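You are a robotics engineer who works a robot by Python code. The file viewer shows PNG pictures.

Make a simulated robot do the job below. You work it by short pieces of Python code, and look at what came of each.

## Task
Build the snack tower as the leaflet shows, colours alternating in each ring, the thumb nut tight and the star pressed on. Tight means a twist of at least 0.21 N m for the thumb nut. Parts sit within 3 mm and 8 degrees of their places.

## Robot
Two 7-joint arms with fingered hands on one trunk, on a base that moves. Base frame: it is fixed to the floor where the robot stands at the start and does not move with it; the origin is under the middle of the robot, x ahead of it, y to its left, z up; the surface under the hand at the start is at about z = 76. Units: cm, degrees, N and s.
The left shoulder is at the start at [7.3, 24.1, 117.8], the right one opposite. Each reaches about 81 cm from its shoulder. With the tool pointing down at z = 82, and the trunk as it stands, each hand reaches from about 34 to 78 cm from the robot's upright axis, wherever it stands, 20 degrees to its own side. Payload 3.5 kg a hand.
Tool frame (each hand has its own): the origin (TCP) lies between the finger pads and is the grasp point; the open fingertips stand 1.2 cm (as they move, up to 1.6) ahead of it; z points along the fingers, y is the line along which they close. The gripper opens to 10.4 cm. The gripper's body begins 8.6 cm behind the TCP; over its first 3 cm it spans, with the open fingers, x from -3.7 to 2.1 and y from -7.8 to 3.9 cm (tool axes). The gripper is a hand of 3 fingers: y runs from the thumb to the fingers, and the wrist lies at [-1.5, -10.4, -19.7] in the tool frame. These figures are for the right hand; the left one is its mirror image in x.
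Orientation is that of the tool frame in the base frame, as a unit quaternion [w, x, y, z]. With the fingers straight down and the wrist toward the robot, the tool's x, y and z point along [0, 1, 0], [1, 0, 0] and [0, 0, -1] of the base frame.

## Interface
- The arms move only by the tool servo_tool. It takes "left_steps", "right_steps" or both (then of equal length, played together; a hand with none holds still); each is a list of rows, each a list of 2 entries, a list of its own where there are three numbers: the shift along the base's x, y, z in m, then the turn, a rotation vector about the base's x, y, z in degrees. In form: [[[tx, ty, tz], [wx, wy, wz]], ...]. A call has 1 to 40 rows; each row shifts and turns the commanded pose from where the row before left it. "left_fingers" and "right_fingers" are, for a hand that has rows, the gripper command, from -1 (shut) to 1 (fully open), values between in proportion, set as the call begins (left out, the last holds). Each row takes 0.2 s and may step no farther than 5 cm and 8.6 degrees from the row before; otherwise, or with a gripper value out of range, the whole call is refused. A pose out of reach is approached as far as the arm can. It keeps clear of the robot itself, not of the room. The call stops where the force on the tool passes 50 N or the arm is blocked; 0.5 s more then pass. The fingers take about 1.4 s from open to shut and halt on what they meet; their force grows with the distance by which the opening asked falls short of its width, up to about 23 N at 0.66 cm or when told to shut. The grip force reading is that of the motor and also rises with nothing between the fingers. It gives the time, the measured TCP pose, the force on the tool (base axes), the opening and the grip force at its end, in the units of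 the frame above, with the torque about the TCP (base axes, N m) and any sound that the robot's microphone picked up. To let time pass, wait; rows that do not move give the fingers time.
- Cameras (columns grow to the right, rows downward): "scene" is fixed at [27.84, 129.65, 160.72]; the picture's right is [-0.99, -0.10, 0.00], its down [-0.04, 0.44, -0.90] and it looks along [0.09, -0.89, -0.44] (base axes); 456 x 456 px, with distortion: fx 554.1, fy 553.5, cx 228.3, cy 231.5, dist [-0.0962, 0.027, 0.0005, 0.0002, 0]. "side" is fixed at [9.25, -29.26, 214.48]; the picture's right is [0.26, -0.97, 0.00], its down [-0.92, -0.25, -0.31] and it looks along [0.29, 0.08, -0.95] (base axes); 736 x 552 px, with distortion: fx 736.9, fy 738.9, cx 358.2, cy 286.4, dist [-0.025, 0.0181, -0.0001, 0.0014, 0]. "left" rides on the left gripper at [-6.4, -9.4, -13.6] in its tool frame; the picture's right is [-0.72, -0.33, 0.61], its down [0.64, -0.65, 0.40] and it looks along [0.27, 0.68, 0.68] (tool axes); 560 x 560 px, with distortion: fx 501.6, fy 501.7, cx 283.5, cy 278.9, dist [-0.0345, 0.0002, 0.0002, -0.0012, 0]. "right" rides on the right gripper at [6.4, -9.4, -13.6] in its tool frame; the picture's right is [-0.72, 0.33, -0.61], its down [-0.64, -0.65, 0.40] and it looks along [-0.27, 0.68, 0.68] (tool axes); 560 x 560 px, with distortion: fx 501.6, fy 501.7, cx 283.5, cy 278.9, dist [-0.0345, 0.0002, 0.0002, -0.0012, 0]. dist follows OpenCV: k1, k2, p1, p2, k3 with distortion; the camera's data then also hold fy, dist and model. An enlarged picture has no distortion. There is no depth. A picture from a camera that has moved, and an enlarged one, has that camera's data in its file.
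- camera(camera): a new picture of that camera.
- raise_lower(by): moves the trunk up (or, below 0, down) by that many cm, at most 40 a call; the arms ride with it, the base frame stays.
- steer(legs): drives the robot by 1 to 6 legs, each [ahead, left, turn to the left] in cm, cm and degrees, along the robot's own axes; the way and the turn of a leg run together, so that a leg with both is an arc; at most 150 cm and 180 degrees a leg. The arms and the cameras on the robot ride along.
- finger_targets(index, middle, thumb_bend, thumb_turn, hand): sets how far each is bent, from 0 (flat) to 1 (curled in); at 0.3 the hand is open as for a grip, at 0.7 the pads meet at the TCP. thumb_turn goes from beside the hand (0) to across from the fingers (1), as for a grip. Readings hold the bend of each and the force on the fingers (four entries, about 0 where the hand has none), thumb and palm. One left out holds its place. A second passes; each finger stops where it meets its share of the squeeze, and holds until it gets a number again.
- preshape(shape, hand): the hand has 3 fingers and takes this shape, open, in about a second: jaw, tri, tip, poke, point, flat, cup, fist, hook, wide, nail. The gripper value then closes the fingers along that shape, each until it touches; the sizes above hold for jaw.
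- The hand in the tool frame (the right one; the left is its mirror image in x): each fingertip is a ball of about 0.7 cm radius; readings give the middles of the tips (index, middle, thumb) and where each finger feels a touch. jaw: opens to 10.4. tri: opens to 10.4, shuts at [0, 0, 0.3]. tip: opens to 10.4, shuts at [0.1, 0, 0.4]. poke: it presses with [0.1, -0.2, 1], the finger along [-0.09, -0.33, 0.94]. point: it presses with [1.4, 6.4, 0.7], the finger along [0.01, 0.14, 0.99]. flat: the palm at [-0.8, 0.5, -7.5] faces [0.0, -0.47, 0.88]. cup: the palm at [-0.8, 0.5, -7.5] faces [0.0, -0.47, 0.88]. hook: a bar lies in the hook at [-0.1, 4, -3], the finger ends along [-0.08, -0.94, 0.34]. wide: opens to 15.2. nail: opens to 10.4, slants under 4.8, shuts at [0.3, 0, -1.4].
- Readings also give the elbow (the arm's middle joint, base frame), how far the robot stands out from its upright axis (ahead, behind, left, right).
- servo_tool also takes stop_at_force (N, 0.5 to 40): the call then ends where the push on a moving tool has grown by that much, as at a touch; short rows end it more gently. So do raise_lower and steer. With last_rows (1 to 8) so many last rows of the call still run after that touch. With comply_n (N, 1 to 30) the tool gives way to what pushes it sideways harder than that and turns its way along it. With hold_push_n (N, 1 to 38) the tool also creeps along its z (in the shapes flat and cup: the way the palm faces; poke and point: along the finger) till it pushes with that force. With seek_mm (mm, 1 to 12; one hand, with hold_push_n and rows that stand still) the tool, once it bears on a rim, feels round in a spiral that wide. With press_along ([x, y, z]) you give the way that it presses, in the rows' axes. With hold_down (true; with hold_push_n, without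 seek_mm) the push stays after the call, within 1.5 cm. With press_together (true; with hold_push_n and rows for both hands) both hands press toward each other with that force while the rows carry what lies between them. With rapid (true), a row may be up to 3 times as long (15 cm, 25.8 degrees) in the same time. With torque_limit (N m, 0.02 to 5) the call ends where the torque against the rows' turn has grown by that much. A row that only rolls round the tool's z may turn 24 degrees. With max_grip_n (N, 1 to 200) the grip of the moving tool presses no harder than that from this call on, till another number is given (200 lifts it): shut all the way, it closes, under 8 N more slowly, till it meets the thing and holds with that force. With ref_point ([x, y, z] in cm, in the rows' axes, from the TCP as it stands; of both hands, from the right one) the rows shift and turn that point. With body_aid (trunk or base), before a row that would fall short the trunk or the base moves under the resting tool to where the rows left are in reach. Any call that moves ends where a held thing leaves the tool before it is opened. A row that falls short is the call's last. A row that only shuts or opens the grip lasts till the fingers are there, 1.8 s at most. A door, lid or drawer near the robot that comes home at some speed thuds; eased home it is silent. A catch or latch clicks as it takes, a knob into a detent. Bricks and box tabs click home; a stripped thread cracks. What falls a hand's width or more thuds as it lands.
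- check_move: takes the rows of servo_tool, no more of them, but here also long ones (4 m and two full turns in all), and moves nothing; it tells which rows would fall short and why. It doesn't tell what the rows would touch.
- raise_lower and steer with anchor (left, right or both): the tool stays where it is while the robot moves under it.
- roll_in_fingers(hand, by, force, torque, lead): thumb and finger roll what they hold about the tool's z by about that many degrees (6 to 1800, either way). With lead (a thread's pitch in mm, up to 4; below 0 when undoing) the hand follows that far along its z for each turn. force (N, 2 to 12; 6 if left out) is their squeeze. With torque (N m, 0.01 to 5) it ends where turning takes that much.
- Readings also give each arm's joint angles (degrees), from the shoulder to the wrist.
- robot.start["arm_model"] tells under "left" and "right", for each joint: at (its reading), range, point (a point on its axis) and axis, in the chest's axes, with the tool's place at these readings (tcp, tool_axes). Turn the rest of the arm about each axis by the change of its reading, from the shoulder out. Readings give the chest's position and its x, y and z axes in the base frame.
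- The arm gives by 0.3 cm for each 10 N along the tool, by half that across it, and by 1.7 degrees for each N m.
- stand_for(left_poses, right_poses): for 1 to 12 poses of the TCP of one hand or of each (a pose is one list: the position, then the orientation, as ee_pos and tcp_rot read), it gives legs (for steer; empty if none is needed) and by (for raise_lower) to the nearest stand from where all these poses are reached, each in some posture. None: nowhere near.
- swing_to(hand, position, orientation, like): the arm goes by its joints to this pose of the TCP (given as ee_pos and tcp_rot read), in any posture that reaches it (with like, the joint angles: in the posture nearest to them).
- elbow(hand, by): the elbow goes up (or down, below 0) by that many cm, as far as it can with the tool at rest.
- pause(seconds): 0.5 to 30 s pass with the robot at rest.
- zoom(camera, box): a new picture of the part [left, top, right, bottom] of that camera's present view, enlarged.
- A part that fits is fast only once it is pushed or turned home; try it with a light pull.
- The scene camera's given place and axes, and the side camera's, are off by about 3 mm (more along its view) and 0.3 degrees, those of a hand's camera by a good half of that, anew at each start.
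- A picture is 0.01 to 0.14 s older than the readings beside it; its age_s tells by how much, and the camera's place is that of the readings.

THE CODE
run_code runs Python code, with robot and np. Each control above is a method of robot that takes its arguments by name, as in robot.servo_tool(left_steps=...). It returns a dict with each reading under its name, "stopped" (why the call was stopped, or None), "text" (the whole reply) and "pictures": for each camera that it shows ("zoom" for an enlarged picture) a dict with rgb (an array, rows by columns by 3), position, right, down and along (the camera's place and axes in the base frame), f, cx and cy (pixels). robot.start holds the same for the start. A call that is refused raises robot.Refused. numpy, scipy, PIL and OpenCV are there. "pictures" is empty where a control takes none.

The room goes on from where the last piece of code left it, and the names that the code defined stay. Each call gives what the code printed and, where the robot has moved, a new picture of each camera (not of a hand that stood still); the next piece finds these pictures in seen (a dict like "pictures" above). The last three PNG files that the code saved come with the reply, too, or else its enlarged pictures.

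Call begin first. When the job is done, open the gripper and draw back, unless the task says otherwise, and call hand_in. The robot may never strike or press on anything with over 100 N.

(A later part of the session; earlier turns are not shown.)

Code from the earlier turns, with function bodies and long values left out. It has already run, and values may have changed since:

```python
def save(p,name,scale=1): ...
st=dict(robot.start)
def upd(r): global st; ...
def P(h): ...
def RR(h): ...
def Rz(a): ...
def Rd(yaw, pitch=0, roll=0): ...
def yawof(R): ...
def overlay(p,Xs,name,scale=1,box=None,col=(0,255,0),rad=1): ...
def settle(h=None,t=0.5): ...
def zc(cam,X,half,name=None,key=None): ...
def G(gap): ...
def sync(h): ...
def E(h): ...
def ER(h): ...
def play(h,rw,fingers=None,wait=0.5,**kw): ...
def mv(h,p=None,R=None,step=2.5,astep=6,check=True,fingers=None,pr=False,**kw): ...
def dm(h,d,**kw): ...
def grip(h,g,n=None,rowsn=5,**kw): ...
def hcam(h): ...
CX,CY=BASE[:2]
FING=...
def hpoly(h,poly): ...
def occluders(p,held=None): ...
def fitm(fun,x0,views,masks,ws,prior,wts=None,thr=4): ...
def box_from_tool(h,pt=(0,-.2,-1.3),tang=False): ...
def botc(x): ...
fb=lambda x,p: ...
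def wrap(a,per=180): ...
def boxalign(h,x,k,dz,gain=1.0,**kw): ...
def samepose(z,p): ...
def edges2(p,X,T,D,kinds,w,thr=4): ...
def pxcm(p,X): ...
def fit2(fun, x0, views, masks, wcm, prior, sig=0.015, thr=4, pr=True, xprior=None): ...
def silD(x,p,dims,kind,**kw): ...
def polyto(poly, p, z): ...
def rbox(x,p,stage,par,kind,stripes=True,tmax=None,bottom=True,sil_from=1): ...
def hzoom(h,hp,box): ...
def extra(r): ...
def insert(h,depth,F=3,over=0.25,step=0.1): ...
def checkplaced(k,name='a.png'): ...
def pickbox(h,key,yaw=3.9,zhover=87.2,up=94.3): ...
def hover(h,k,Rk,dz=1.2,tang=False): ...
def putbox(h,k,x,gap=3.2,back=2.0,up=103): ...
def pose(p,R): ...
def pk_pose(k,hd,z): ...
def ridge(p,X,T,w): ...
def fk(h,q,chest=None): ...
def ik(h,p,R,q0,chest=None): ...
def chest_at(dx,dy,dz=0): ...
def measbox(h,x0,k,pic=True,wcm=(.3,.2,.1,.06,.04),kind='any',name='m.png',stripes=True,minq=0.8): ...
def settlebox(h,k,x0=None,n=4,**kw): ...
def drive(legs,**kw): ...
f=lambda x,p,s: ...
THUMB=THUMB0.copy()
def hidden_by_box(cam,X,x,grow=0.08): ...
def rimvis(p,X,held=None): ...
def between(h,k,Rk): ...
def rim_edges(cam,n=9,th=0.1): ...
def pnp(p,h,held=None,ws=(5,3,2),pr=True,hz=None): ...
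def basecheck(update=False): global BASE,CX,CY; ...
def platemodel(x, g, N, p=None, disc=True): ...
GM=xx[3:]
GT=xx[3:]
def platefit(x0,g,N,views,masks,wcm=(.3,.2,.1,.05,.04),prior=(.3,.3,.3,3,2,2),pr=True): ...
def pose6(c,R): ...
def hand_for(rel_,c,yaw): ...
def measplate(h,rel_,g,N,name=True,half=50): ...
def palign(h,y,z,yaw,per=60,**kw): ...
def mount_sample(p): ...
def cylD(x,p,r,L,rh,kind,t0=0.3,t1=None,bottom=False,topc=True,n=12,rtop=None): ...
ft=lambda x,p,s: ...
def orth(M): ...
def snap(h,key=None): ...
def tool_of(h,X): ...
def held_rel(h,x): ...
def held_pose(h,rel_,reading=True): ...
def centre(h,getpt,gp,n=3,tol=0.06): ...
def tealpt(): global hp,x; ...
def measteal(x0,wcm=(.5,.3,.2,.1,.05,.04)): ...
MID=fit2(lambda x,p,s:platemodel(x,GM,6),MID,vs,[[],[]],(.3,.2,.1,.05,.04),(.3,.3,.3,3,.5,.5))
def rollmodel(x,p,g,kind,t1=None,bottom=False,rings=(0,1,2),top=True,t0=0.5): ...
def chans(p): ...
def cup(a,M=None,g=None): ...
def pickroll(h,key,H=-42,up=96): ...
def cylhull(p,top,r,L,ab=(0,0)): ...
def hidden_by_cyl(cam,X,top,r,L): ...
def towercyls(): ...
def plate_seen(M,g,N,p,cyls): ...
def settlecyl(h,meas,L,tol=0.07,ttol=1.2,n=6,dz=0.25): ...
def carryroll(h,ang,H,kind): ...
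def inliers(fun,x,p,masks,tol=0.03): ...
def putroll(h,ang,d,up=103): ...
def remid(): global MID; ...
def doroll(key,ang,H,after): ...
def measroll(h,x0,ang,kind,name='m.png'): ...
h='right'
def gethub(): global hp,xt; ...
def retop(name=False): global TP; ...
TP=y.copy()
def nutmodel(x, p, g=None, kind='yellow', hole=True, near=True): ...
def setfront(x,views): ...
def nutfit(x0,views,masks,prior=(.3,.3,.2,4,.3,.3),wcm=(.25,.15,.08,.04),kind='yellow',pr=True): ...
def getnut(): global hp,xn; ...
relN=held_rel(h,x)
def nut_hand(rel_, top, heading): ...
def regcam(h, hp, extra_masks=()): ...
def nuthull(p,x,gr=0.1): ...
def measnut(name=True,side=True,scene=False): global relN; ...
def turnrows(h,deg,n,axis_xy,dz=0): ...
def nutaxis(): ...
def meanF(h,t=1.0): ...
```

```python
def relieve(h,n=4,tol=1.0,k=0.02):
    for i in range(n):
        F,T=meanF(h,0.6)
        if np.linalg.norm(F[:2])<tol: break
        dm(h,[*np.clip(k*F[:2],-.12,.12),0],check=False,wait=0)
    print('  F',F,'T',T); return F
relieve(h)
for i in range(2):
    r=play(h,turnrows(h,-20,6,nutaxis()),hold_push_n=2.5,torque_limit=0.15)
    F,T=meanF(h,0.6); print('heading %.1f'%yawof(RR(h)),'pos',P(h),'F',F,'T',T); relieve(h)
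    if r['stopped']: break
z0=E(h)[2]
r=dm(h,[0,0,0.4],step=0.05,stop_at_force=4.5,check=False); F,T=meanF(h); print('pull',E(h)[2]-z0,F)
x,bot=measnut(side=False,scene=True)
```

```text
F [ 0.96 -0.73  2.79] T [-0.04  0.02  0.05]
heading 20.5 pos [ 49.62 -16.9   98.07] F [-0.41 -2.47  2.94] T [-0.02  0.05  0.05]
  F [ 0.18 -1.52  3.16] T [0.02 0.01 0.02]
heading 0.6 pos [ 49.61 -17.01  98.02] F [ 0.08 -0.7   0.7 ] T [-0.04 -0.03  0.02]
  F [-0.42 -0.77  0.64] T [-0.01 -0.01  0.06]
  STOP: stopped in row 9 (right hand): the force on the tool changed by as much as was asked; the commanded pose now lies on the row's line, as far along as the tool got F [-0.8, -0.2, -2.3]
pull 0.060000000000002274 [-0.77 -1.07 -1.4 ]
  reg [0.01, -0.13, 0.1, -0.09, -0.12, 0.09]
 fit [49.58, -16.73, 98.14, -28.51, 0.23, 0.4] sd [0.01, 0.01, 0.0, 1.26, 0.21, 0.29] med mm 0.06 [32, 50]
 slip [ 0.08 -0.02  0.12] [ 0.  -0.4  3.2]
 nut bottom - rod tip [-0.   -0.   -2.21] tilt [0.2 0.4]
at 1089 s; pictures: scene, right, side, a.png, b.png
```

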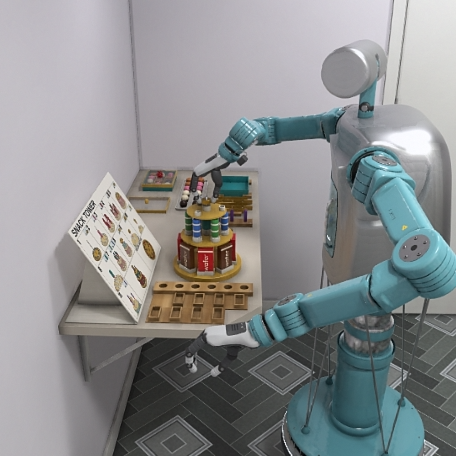

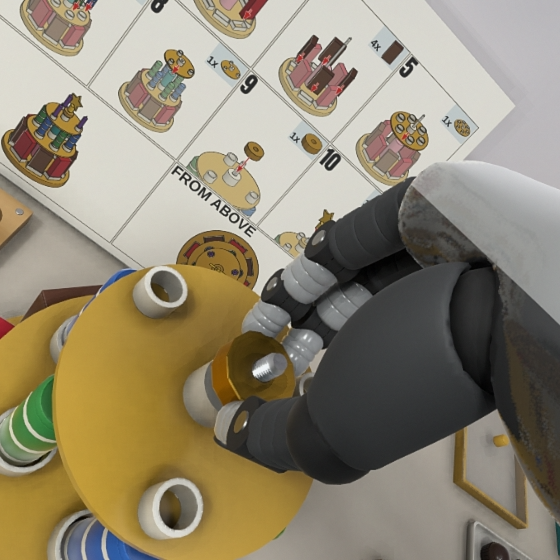

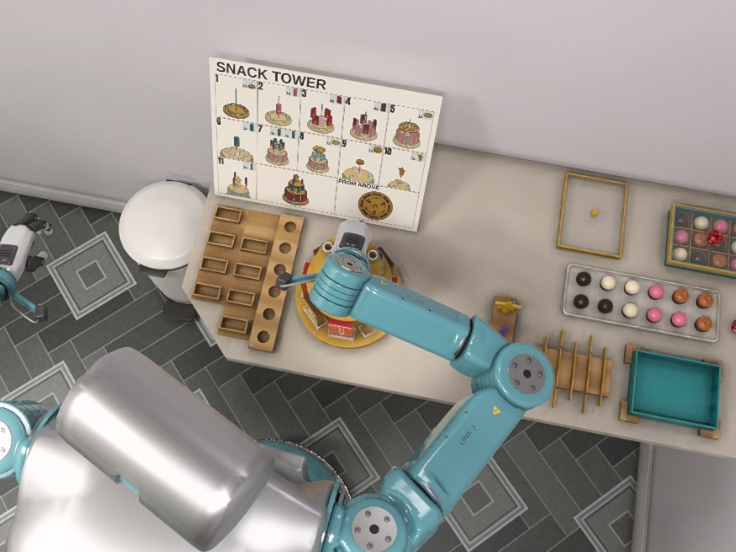

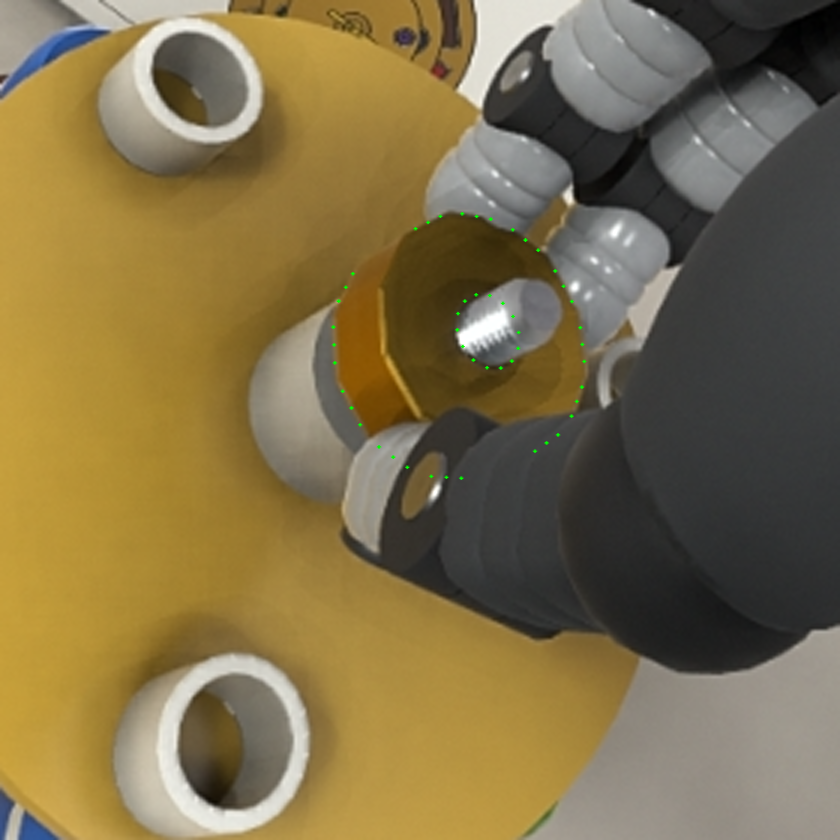

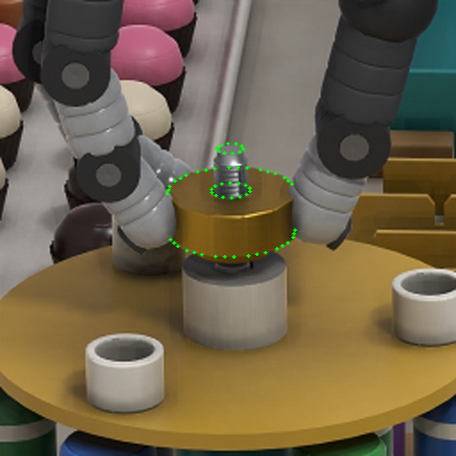

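```python
grip(h,G(4.4),None,5)
r=dm(h,[0,0,3.5],step=0.6,stop_at_force=3); assert not r['stopped']
upd(robot.preshape(shape='tip',hand=h)); settle()
mv(h,[CX,CY,101.5],Rd(15),fingers=G(4.2)); grip(h,G(4.2),200,4)
def nutz(name=None):
    global NT
    v=zc('scene',[CX,CY,97.3],14); x0=NT.copy()
    best=None
    for yw in (0,10,20):
        x0[3]=yw; x=nutfit(x0,[v],[[]],prior=(.02,.01,.3,8,.1,.1),wcm=(.2,.1,.05,.03),kind='any',pr=False)
        q=inliers(lambda y,p,s:nutmodel(y,p,kind='any'),x,v,[],.02)
        if best is None or q[0]>best[0]: best=(q[0],x)
    x=best[1]; NT=np.array([49.57,-16.72,x[2],x[3],0,0]); print(' nut top z %.3f'%x[2],'yaw %.1f'%x[3],'inl',best[0])
    if name: overlay(v,nutmodel(x,v)[0],name,1.5,rad=1)
    return x[2]
NT=np.array([49.57,-16.72,98.14,0,0,0]); nutz('a.png')
print(st['right_fingertips'],st['right_shape'])
```

```text
gap 4.23 grip 0.2 ff [0.0, 0.0, 0.0, 0.1, 0.0, 0.0] tips [[0.88, 2.81, 0.44], [-0.89, 2.91, 0.38], [0.01, -3.02, 0.38]] F [-0.1, -0.2, -0.1]
gap 4.21 grip 0.0 ff [0.1, 0.0, 0.1, 0.0, 0.0, 0.0] tips [[-0.09, 2.81, 0.34], [-0.89, -0.28, -4.84], [-0.02, -2.97, 0.25]] F [0.1, 0.1, -0.1]
 nut top z 98.147 yaw 2.4 inl 36
[[-0.09, 2.81, 0.34], [-0.89, -0.28, -4.84], [-0.02, -2.97, 0.25]] tip
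at 1098 s; pictures: scene, right, side, a.png
```

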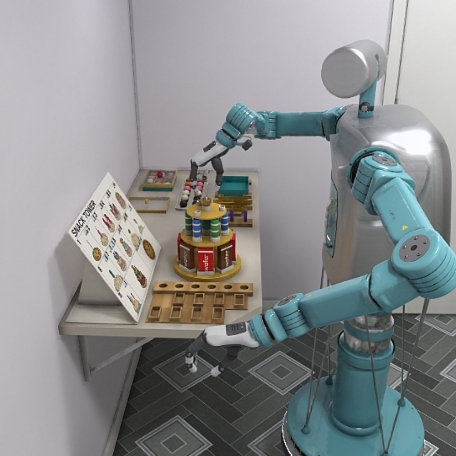

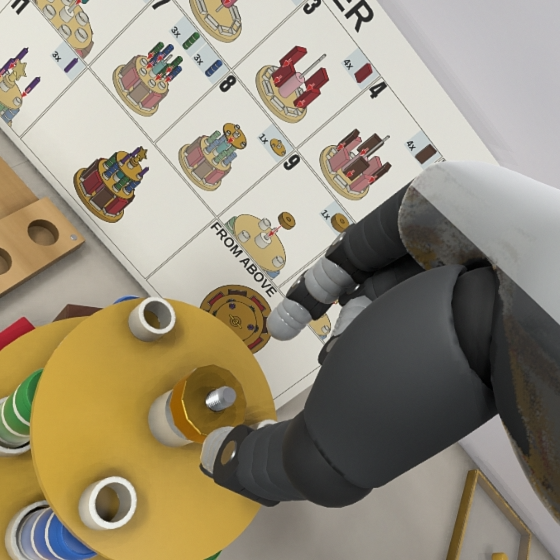

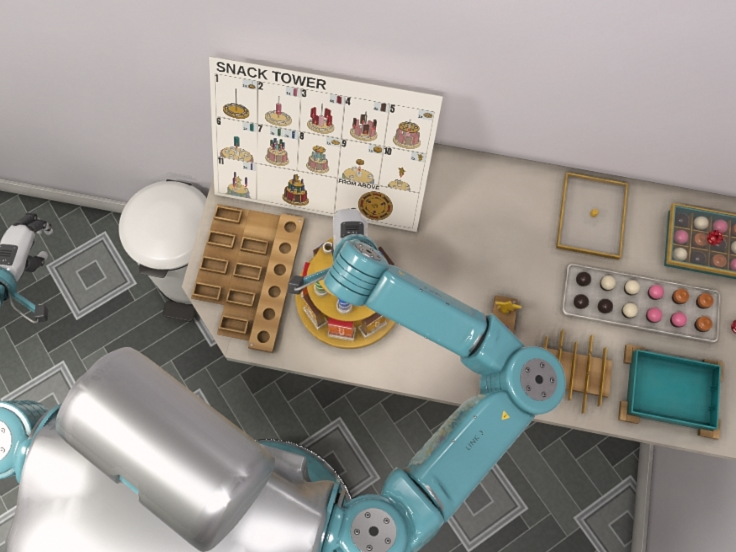

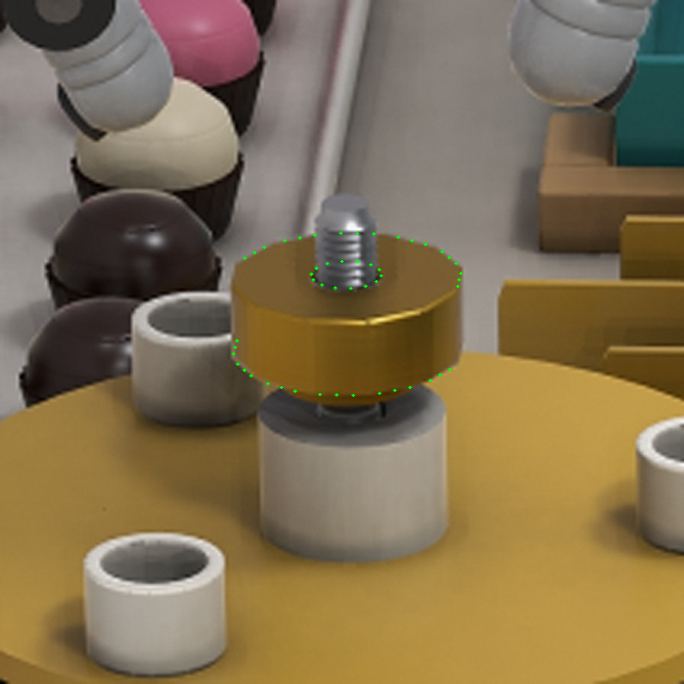

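```python
gpt=np.array([0,-0.1,0.32])
def nut_in_tool():
    hp0=hcam(h); hp=regcam(h,hp0,[nuthull(hp0,NT,0.25)]); return tool_of(h,[49.57,-16.72,NT[2]-0.52])
def centre_nut(gp_=gpt,n=4,tol=0.06):
    for i in range(n):
        e=nut_in_tool()-gp_; d=ER(h)@e; print(' err (tool)',e)
        if np.linalg.norm(d[:2])<tol and abs(d[2])<0.12: return
        if i<n-1: dm(h,d*0.7,check=False,step=0.3)
d=ER(h)@(nut_in_tool()-gpt); r=dm(h,d+[0,0,0.1],step=0.4,stop_at_force=3); assert not r['stopped']
centre_nut()
r=upd(robot.roll_in_fingers(hand=h,by=360,force=5,torque=0.1,lead=1.25)); print(r['text']); settle(); sync(h)
nutz('a.png'); basecheck()
```

```text
reg [0.02, -0.01, 0.06, -0.06, -0.01, 0.08]
  reg [0.04, -0.02, 0.01, -0.05, -0.08, 0.06]
 err (tool) [-0.16  0.03 -0.05]
  reg [0.0, -0.12, 0.07, -0.05, -0.15, 0.11]
 err (tool) [0.05 0.06 0.06]
  reg [0.17, 0.01, 0.19, -0.12, -0.11, 0.07]
 err (tool) [-0.05 -0.05  0.07]
  reg [0.04, -0.05, 0.02, -0.09, -0.13, -0.03]
 err (tool) [ 0.06 -0.03 -0.04]
time_s: 1129.0
left_ee_pos: [42.12, 41.18, 84.85]
left_tcp_rot: [0.139, 0.626, 0.749, 0.167]
left_force: [-0.6, 0.2, 0.3]
left_mean force: [-0.11, 0.04, -0.16]
left_ft_torque: [-0.04, 0.0, 0.01]
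left_finger_gap: 3.21
left_gripper_force: 0.1
left_shape: tri
left_bend: [0.58, 0.57, 0.57, 1.0]
left_finger forces: [0.1, 0.0, 0.0, 0.1, 0.0, 0.0]
left_fingertips: [[-0.77, 2.33, 0.4], [0.83, 2.3, 0.39], [0.05, -2.36, 0.24]]
left_joint angles: [108.6, 102.8, -141.7, 118.8, -27.8, -30.5, 110.9]
left_elbow: [2.75, 46.36, 115.04]
right_ee_pos: [49.82, -16.77, 98.03]
right_tcp_rot: [0.0, 0.609, 0.793, 0.0]
right_force: [0.3, 0.3, 0.5]
right_mean force: [-0.46, -0.11, 0.06]
right_ft_torque: [-0.04, -0.01, -0.01]
right_finger_gap: 2.85
right_gripper_force: 0.2
right_shape: tip
right_bend: [0.59, 0.94, 0.59, 1.0]
right_finger forces: [0.0, 0.0, 0.0, 0.0, 0.0, 0.1]
right_fingertips: [[0.51, 2.1, 0.37], [-0.89, -0.28, -4.84], [-0.53, -2.48, 0.32]]
right_joint angles: [79.0, 36.0, -68.8, 119.8, 47.7, -88.4, 60.6]
right_elbow: [32.3, -46.93, 110.38]
trunk travel left (down, up): [-27.8, 47.6]
robot x, y, heading: [0.22, -7.07, 0.2]
stands out: [54.0, 24.0, 60.4, 46.5]
chest position: [5.66, -7.38, 118.36]
chest axes: [[0.9894, 0.0024, -0.1455], [-0.0024, 1.0, 0.0], [0.1455, 0.0004, 0.9894]]
fingers rolled: 363.0
strokes: 11
 nut top z 97.967 yaw 12.6 inl 41
 base check: shift [-0.009, 0.019, 0.013] n 33 of 42 med px 0.05
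at 1129 s; pictures: scene, right, side, a.png
```

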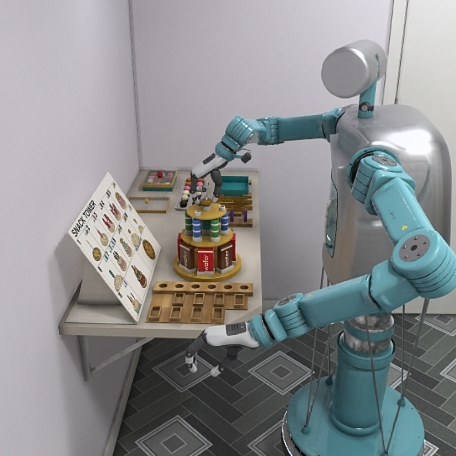

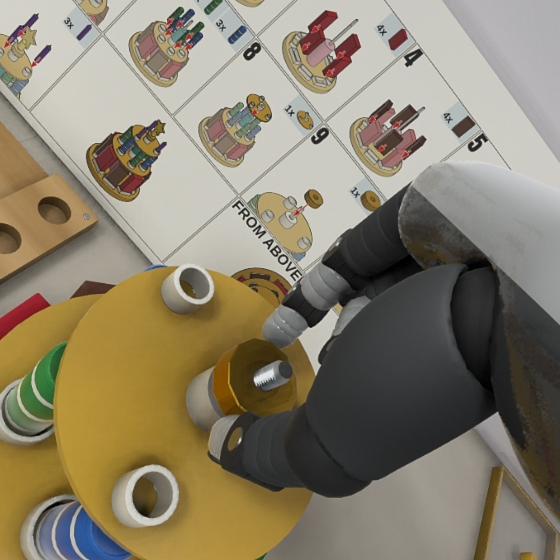

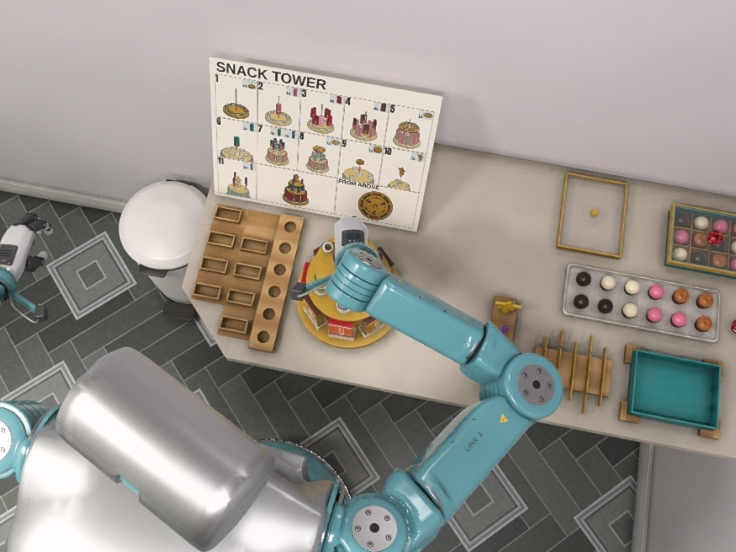

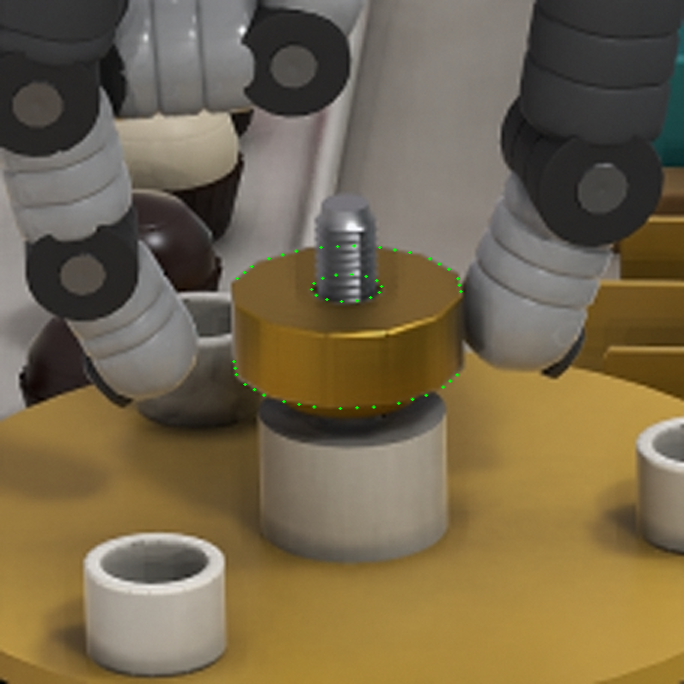

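```python
def rollstep(by,torque=0.08,force=5):
    centre_nut(n=3,tol=0.09)
    r=upd(robot.roll_in_fingers(hand=h,by=by,force=force,torque=torque,lead=1.8)); t=r['text']
    print('  ',r['stopped'],'|',t[t.find('fingers rolled'):].replace('\n','; '),'|',t[:t.find('time_s')]); settle(); sync(h)
    return r
r=rollstep(360); nutz('a.png')
if not r['stopped']:
    r=rollstep(200); nutz('b.png')
basecheck()
```

```text
reg [-0.05, 0.04, 0.13, -0.17, -0.08, -0.04]
 err (tool) [ 0.03 -0.02  0.04]
   None | fingers rolled: 362.0; strokes: 11 | 
 nut top z 97.792 yaw 5.2 inl 41
  reg [0.11, -0.06, 0.12, -0.12, -0.13, 0.03]
 err (tool) [ 0.01 -0.03  0.03]
   None | fingers rolled: 201.0; strokes: 7 | 
 nut top z 97.699 yaw 5.3 inl 42
 base check: shift [-0.01, 0.022, -0.007] n 32 of 42 med px 0.01
at 1172 s; pictures: scene, side, a.png, b.png
```

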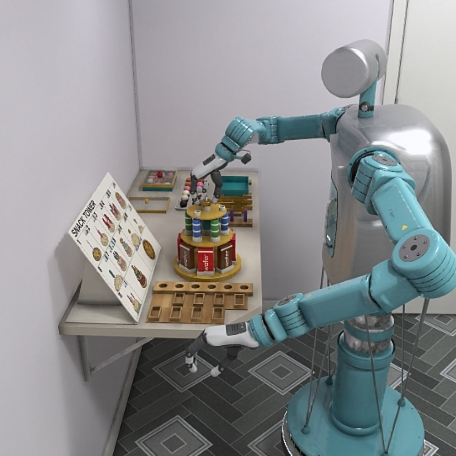

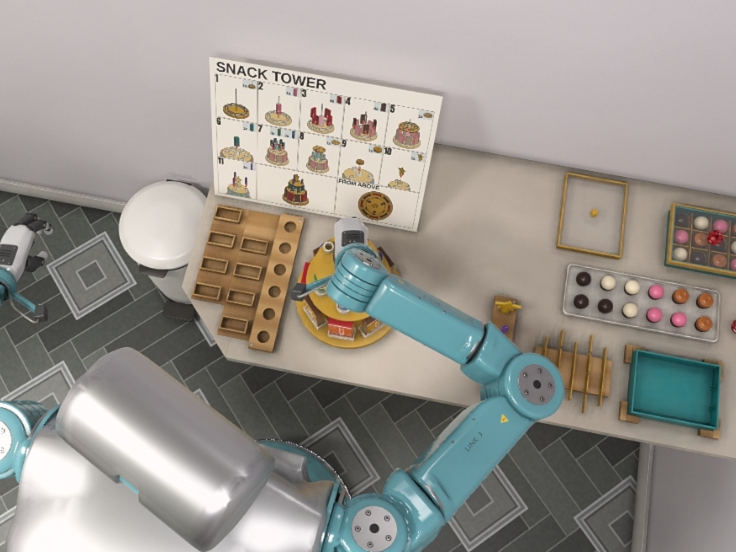

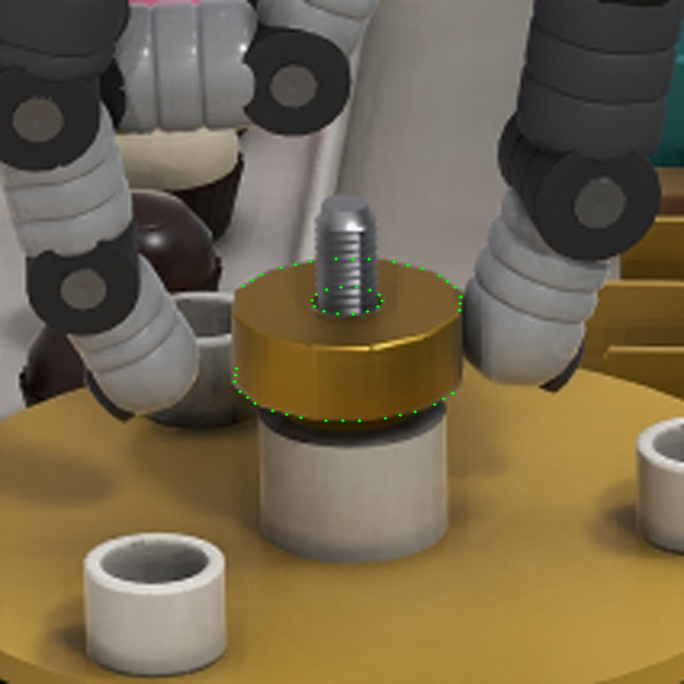

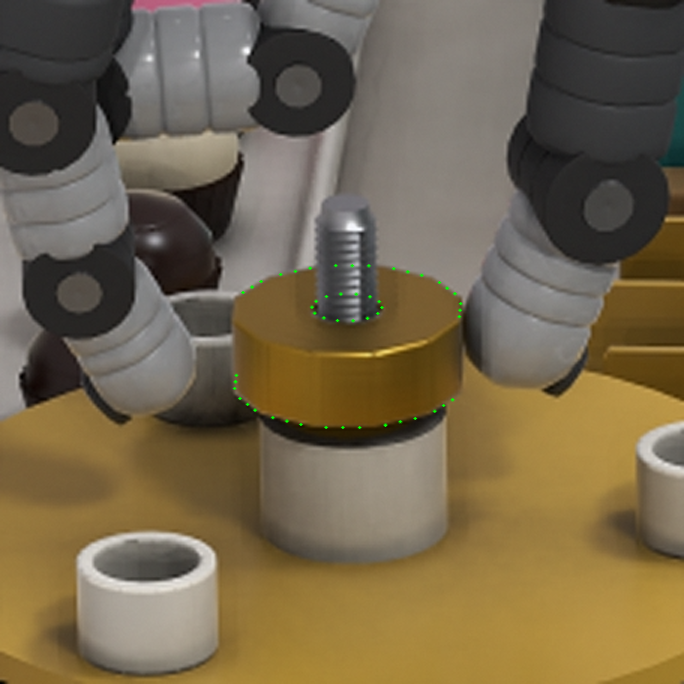

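```python
def topyaw():
    hp=hcam(h); xp=platefit(TP,GT,3,[hp],[[hpoly(h,THUMB),hpoly(h,FING),nuthull(hp,NT,0.25)]],prior=(.3,.3,.3,3,.4,.4),pr=False)
    v=zc('scene',[CX,CY,93],40)
    xs=fit2(lambda q,p,s:platemodel([q[0],TP[1],q[1],q[2],0,0],GT,3),np.array([TP[0],TP[2],xp[3]]),[v],[[]],(.2,.1,.05,.03),(.1,.1,3),pr=False)
    print(' top plate: hand',(xp-TP).round(2).tolist(),'yaw %.2f'%(xp[3]%360),'scene',xs.round(2),'yaw %.2f'%(xs[2]%360)); return xp,xs,v
xp,xs,v=topyaw(); save(v,'a.png') if False else overlay(v,[], 'a.png',1.7)
v=zc('scene',[CX,CY,96.6],8,'b.png')
```

```text
top plate: hand [0.11, -0.08, -0.02, -1.71, -0.07, -0.03] yaw 182.83 scene [  49.53   94.4  -177.03] yaw 182.97
at 1172 s; pictures: a.png, b.png
```

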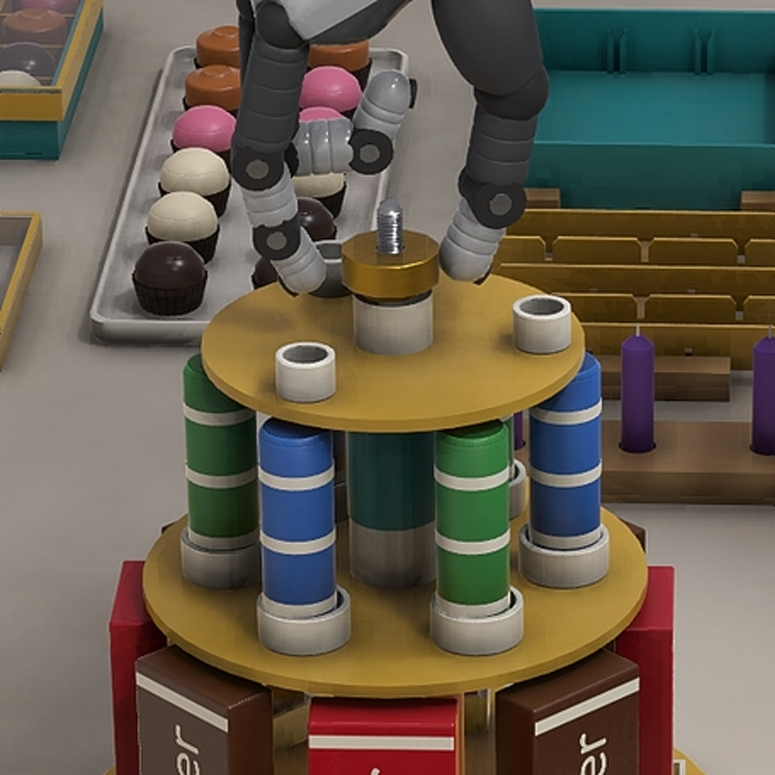

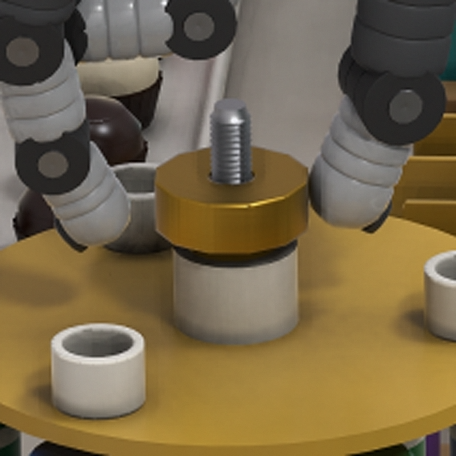

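```python
TP[3]=xp[3]
r=upd(robot.roll_in_fingers(hand=h,by=20,force=5,torque=0.06,lead=1.8)); t=r['text']; print('  ',r['stopped'],'|',t[t.find('fingers rolled'):].replace('\n','; '),'|',t[:t.find('time_s')]); settle(); sync(h)
nutz('a.png'); xp,xs,v=topyaw()
```

```text
None | fingers rolled: 19.0; strokes: 3 | 
 nut top z 97.691 yaw 18.2 inl 40
 top plate: hand [0.11, -0.09, -0.03, -0.83, -0.12, -0.07] yaw 182.00 scene [  49.53   94.39 -177.85] yaw 182.15
at 1181 s; pictures: scene, side, a.png
```

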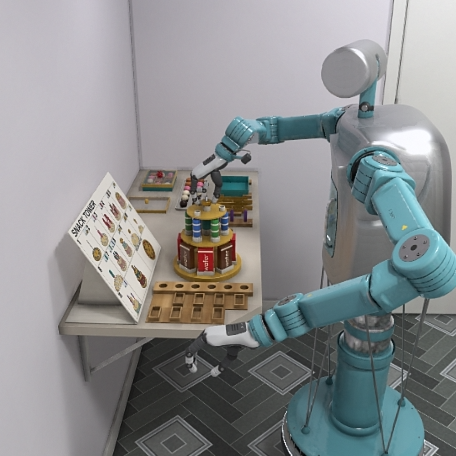

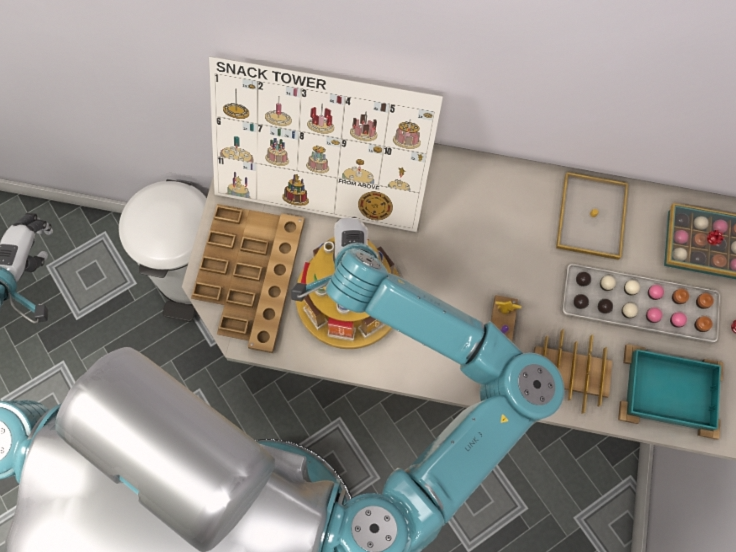

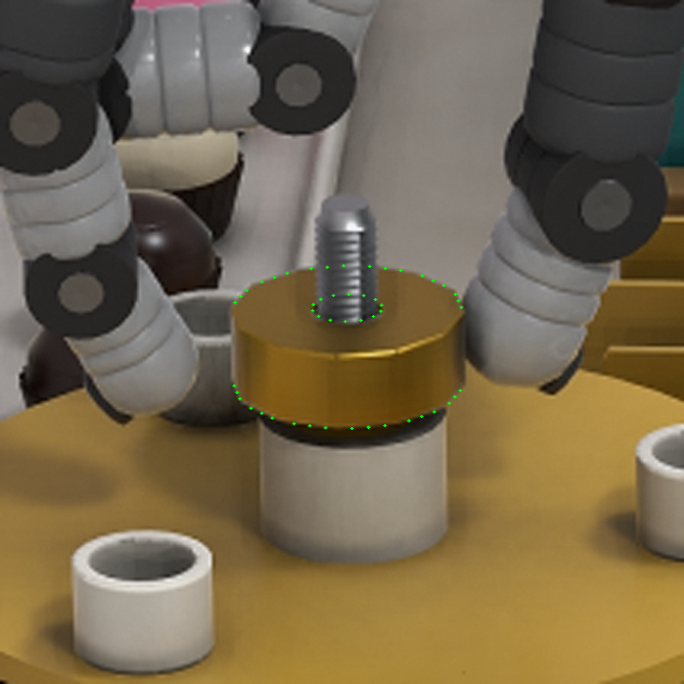

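```python
TP[3]=xp[3]; TP[2]=94.39
def midyaw():
    v=zc('scene',[CX,CY,88],40); keep=plate_seen(MID,GM,6,v,towercyls()+[([CX,CY,94.7],5.85,0.35)])
    fp=lambda q,p,s:[a[keep] for a in platemodel([q[0],MID[1],q[1],q[2],0,0],GM,6)]
    q=fit2(fp,MID[[0,2,3]],[v],[[]],(.2,.1,.05,.03),(.1,.1,3),pr=False); print(' mid plate (scene)',q.round(2)); return q
midyaw()
r=upd(robot.roll_in_fingers(hand=h,by=35,force=6,torque=0.1,lead=1.8)); t=r['text']; print('  ',r['stopped'],'|',t[t.find('fingers rolled'):].replace('\n','; '),'|',t[:t.find('time_s')]); settle(); sync(h)
nutz('a.png'); xp,xs,v=topyaw(); TP[3]=xp[3]; midyaw()
```

```text
mid plate (scene) [49.6  86.58 66.16]
   the twist at the wrist rose to the torque asked for | fingers rolled: 34.0; strokes: 3; stopped: the twist at the wrist rose to the torque asked for | 
 nut top z 97.683 yaw 28.7 inl 39
 top plate: hand [0.03, -0.01, 0.13, -1.97, -0.26, -0.04] yaw 180.03 scene [  49.52   94.38 -179.99] yaw 180.01
 mid plate (scene) [49.6  86.58 65.32]
at 1203 s; pictures: scene, right, side, a.png
```

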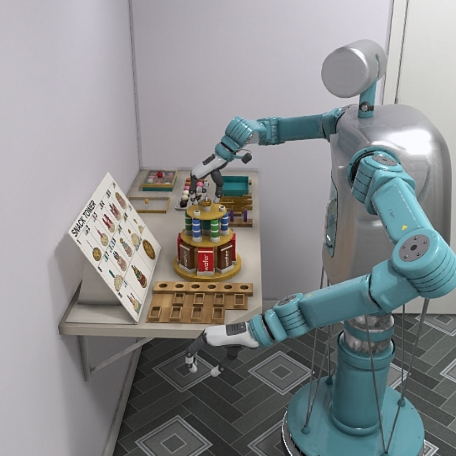

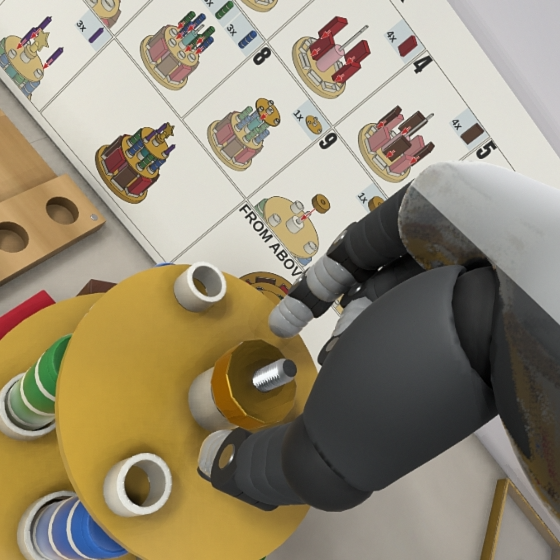

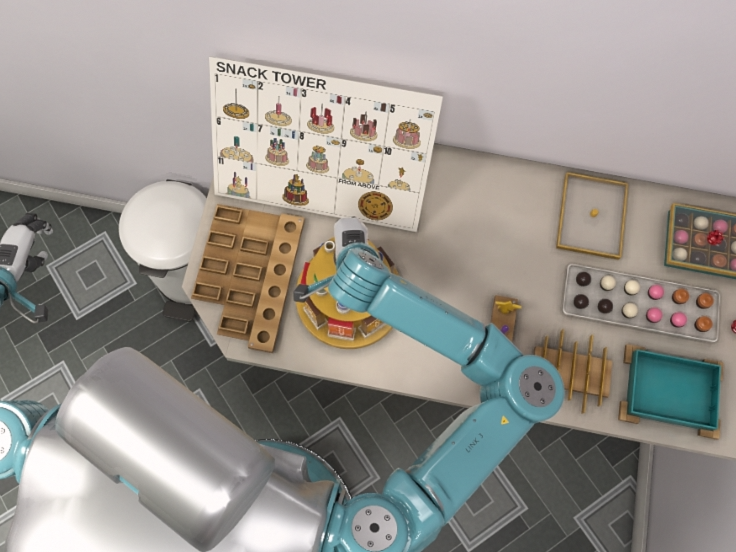

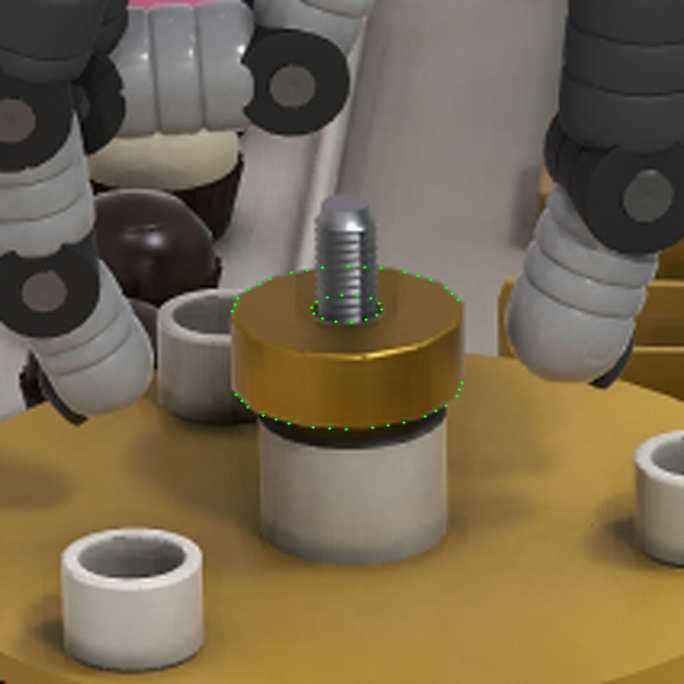

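```python
grip(h,G(4.4),None,4)
r=dm(h,[0,0,3.5],step=0.6,stop_at_force=3); assert not r['stopped']
upd(robot.preshape(shape='tri',hand=h)); settle()
mv(h,[CX,CY,101.3],Rd(58),fingers=G(4.2)); grip(h,G(4.2),200,4)
gtri=np.array([0.05,0.12,0.36])
d=ER(h)@(nut_in_tool()-gtri); r=dm(h,d+[0,0,0.1],step=0.4,stop_at_force=3); assert not r['stopped']
centre_nut(gtri,n=4,tol=0.07)
def meanFT(h,n=6):
    Fs=[];Ts=[]
    for i in range(n):
        F,T=meanF(h,0.5); Fs.append(F); Ts.append(T)
    return np.mean(Fs,0),np.mean(Ts,0)
F0,T0=meanFT(h,8); print('free',F0,T0.round(3).tolist())
grip(h,G(3.1),None,3); grip(h,-1,8,6); relieve(h); grip(h,-1,20,4); relieve(h); print(meanFT(h,4)); basecheck()
```

```text
gap 4.46 grip 0.0 ff [0.0, 0.0, 0.0, 0.0, 0.0, 0.1] tips [[-0.03, 2.87, 0.41], [-0.81, -0.4, -4.7], [0.01, -3.01, 0.31]] F [-1.0, 0.6, 0.2]
gap 4.09 grip 0.1 ff [0.0, 0.0, 0.0, 0.0, 0.0, 0.0] tips [[0.87, 2.83, 0.4], [-0.94, 2.79, 0.41], [-0.05, -2.74, 0.24]] F [-0.6, -0.6, 0.1]
  reg [0.09, 0.07, 0.02, 0.01, -0.13, -0.05]
  reg [0.0, -0.0, 0.01, -0.15, -0.08, -0.06]
 err (tool) [-0.04  0.05  0.12]
  reg [0.0, -0.01, 0.01, -0.16, -0.1, -0.09]
 err (tool) [-0.04  0.05  0.13]
  reg [0.08, 0.02, -0.02, -0.19, -0.14, -0.11]
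 err (tool) [ 0.04 -0.02  0.02]
free [-0.03 -0.04 -0.04] [0.002, 0.011, -0.004]
gap 3.05 grip 0.1 ff [0.0, 0.0, 0.1, 0.0, 0.0, 0.0] tips [[0.89, 2.3, 0.37], [-0.93, 2.34, 0.36], [0.05, -2.47, 0.28]] F [0.3, -0.5, -0.6]
gap 2.31 grip 7.5 ff [4.4, 2.1, 0.1, 0.0, 5.8, 0.0] tips [[0.85, 1.85, 0.4], [-0.85, 1.83, 0.43], [-0.01, -1.99, 0.3]] F [0.0, 0.7, 0.3]
  F [-0.3   0.7   0.46] T [-0.03  0.01  0.04]
gap 1.97 grip 14.0 ff [8.9, 7.1, 0.1, 0.2, 13.0, 0.0] tips [[0.93, 1.69, 0.37], [-0.97, 1.68, 0.37], [-0.01, -1.93, 0.33]] F [-1.2, 0.1, 0.3]
  F [-0.55  0.38  0.36] T [ 0.03  0.03 -0.01]
(array([-0.7 ,  0.46,  0.57]), array([ 0.01, -0.  ,  0.  ]))
 base check: shift [-0.01, 0.012, -0.064] n 42 of 42 med px 0.13
at 1229 s; pictures: scene, right, side, 1898_zoom.png
```

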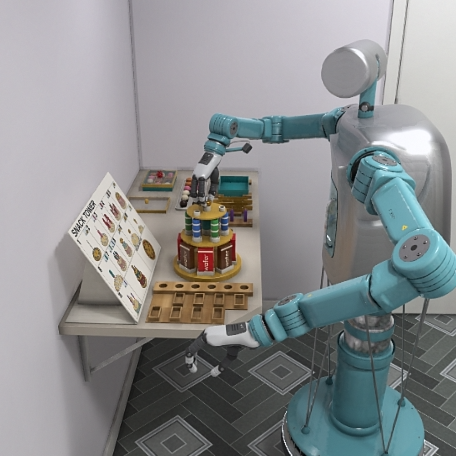

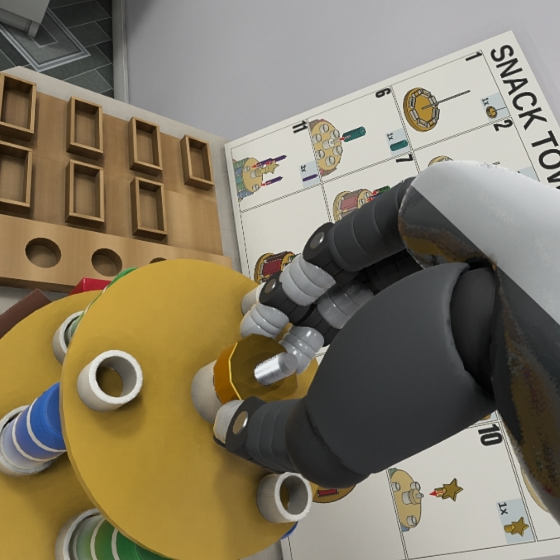

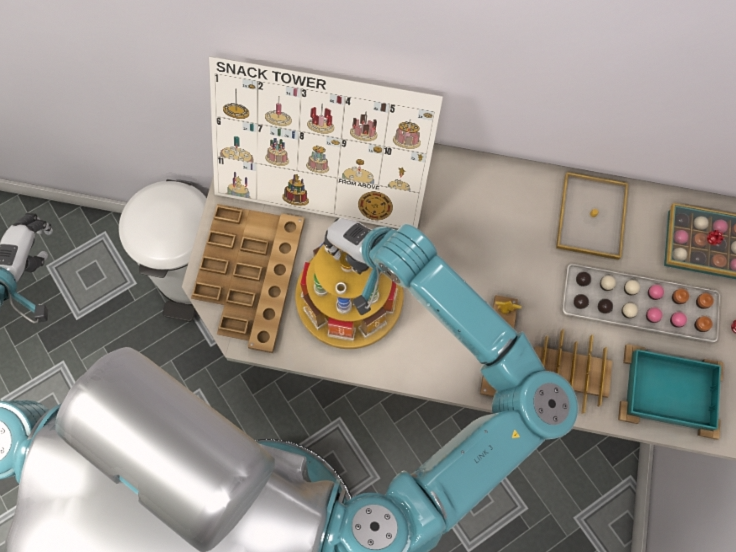

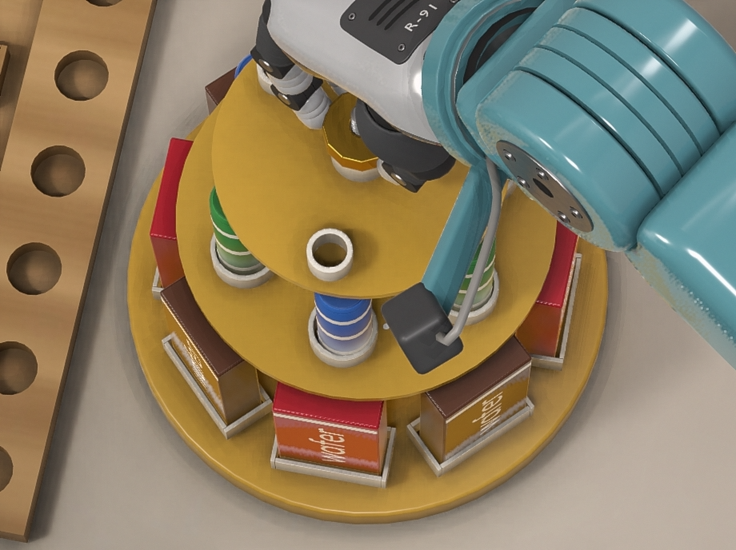

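```python
def axis_now():
    t=nut_in_tool(); return (E(h)+ER(h)@t)[:2]
ax=axis_now(); log=[]
for i in range(10):
    r=play(h,turnrows(h,-4,2,ax),wait=0,torque_limit=0.25)
    T1=r[h+'_ft_torque'][2]; F,T=meanFT(h,2)
    print('heading %.1f'%yawof(RR(h)),'Tz first %.2f mean %.3f'%(T1,T[2]),'F',F,'grip',st['right_gripper_force'])
    if r['stopped'] or (T1+2*T[2])/3>0.27 or np.linalg.norm(F[:2])>4: break
nutz('a.png'); xp,xs,v=topyaw(); TP[3]=xp[3]; midyaw(); basecheck()
```

```text
reg [0.08, 0.01, -0.02, -0.16, -0.14, -0.09]
heading 54.1 Tz first 0.02 mean 0.050 F [-1.41 -0.12  0.03] grip 19.9
heading 50.3 Tz first 0.13 mean 0.150 F [-2.31  1.88 -0.07] grip 20.0
heading 46.1 Tz first 0.15 mean 0.135 F [-1.01 -0.15  0.21] grip 19.8
heading 41.8 Tz first 0.16 mean 0.110 F [ 0.38 -0.16  2.74] grip 20.3
heading 38.3 Tz first 0.15 mean 0.160 F [ 0.09 -1.    1.02] grip 20.1
heading 34.3 Tz first 0.16 mean 0.175 F [ 0.16 -2.98  0.3 ] grip 20.5
heading 30.2 Tz first 0.18 mean 0.170 F [ 0.21 -3.15  0.24] grip 19.5
heading 26.1 Tz first 0.18 mean 0.190 F [-0.12 -3.06  0.46] grip 20.2
heading 22.4 Tz first 0.17 mean 0.220 F [-2.21 -3.46  1.9 ] grip 20.0
 nut top z 97.675 yaw 9.8 inl 33
 top plate: hand [0.13, 0.04, 0.1, -2.89, -0.15, -0.01] yaw 177.14 scene [  49.53   94.37 -182.91] yaw 177.09
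 mid plate (scene) [49.61 86.58 63.22]
 base check: shift [-0.006, 0.027, -0.045] n 33 of 42 med px 0.05
at 1244 s; pictures: scene, right, side, a.png
```

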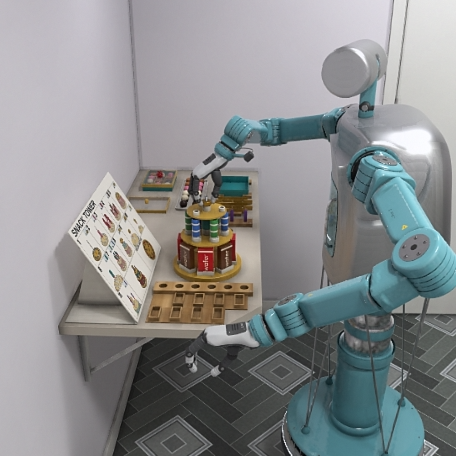

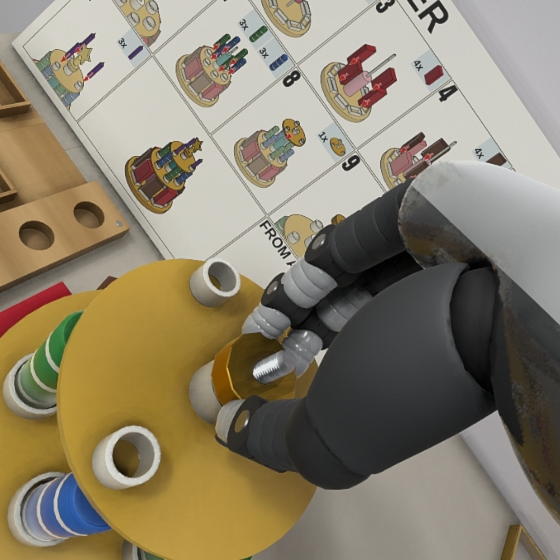

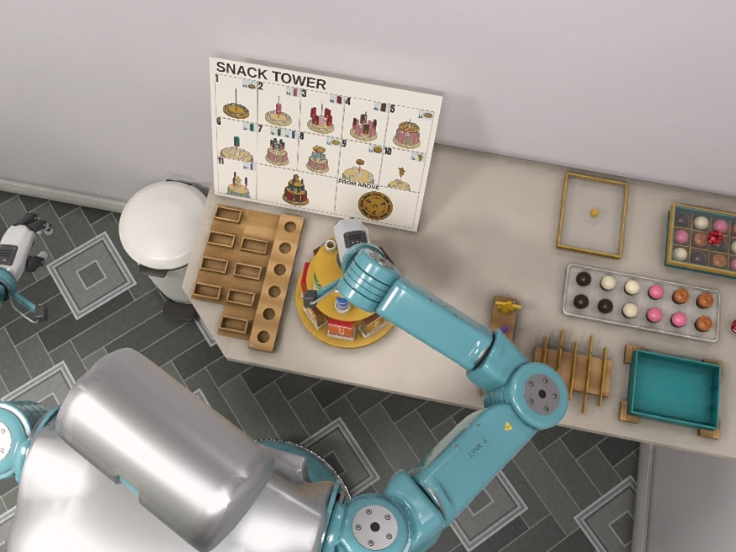

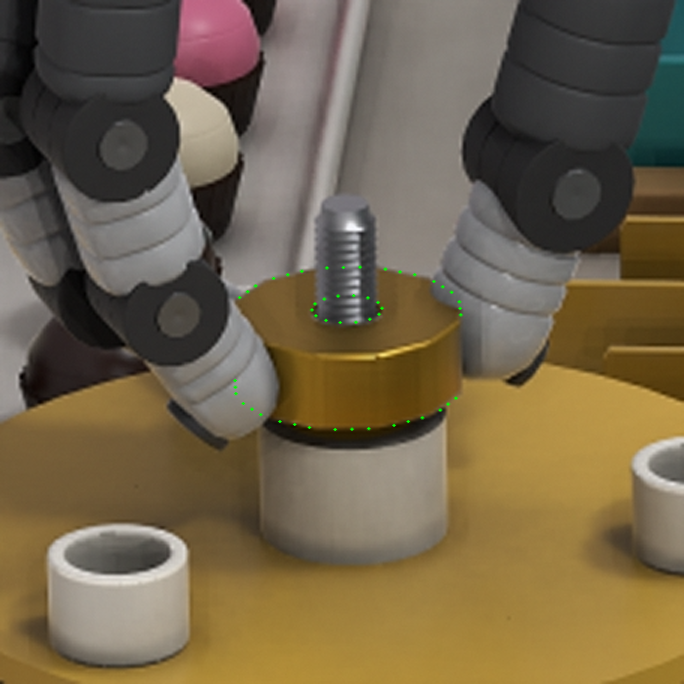

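```python
def state():
    nutz(); xp,xs,v=topyaw(); TP[3]=xp[3]; q=midyaw(); MID[3]=q[2]
ex=ER(h)[:,0]; 
ax=axis_now()
rw=turnrows(h,-24,3,ax)
for r_ in rw: r_[0]=(np.array(r_[0])-ex*0.0004).tolist()
t0=st['time_s']; r=play(h,rw,wait=0,torque_limit=0.25); print(r['time_s']-t0,'Tz',r[h+'_ft_torque'],'F',r[h+'_force'],'heading',yawof(RR(h)))
F,T=meanF(h,0.5); print(F,T)
r=play(h,turnrows(h,10,2,ax),wait=0); F,T=meanFT(h,2); print('unloaded',F,T)
state(); basecheck()
```

```text
reg [0.14, 0.04, 0.1, 0.0, -0.17, -0.04]
0.8999999999998636 Tz [-0.01, 0.01, 0.2] F [-3.3, -2.6, -0.1] heading -1.4598277215273396
[-3.08 -2.24  0.07] [0.02 0.   0.2 ]
unloaded [-2.42 -4.13  0.28] [-0.01  0.02  0.  ]
 nut top z 97.668 yaw -11.3 inl 39
 top plate: hand [0.03, 0.0, 0.05, -0.66, -0.1, -0.02] yaw 176.48 scene [  49.53   94.37 -183.33] yaw 176.67
 mid plate (scene) [49.61 86.57 62.67]
 base check: shift [-0.002, 0.031, -0.054] n 33 of 42 med px 0.02
at 1248 s; pictures: scene, right, side, 1942_zoom.png, 1943_zoom.png, 1944_zoom.png
```

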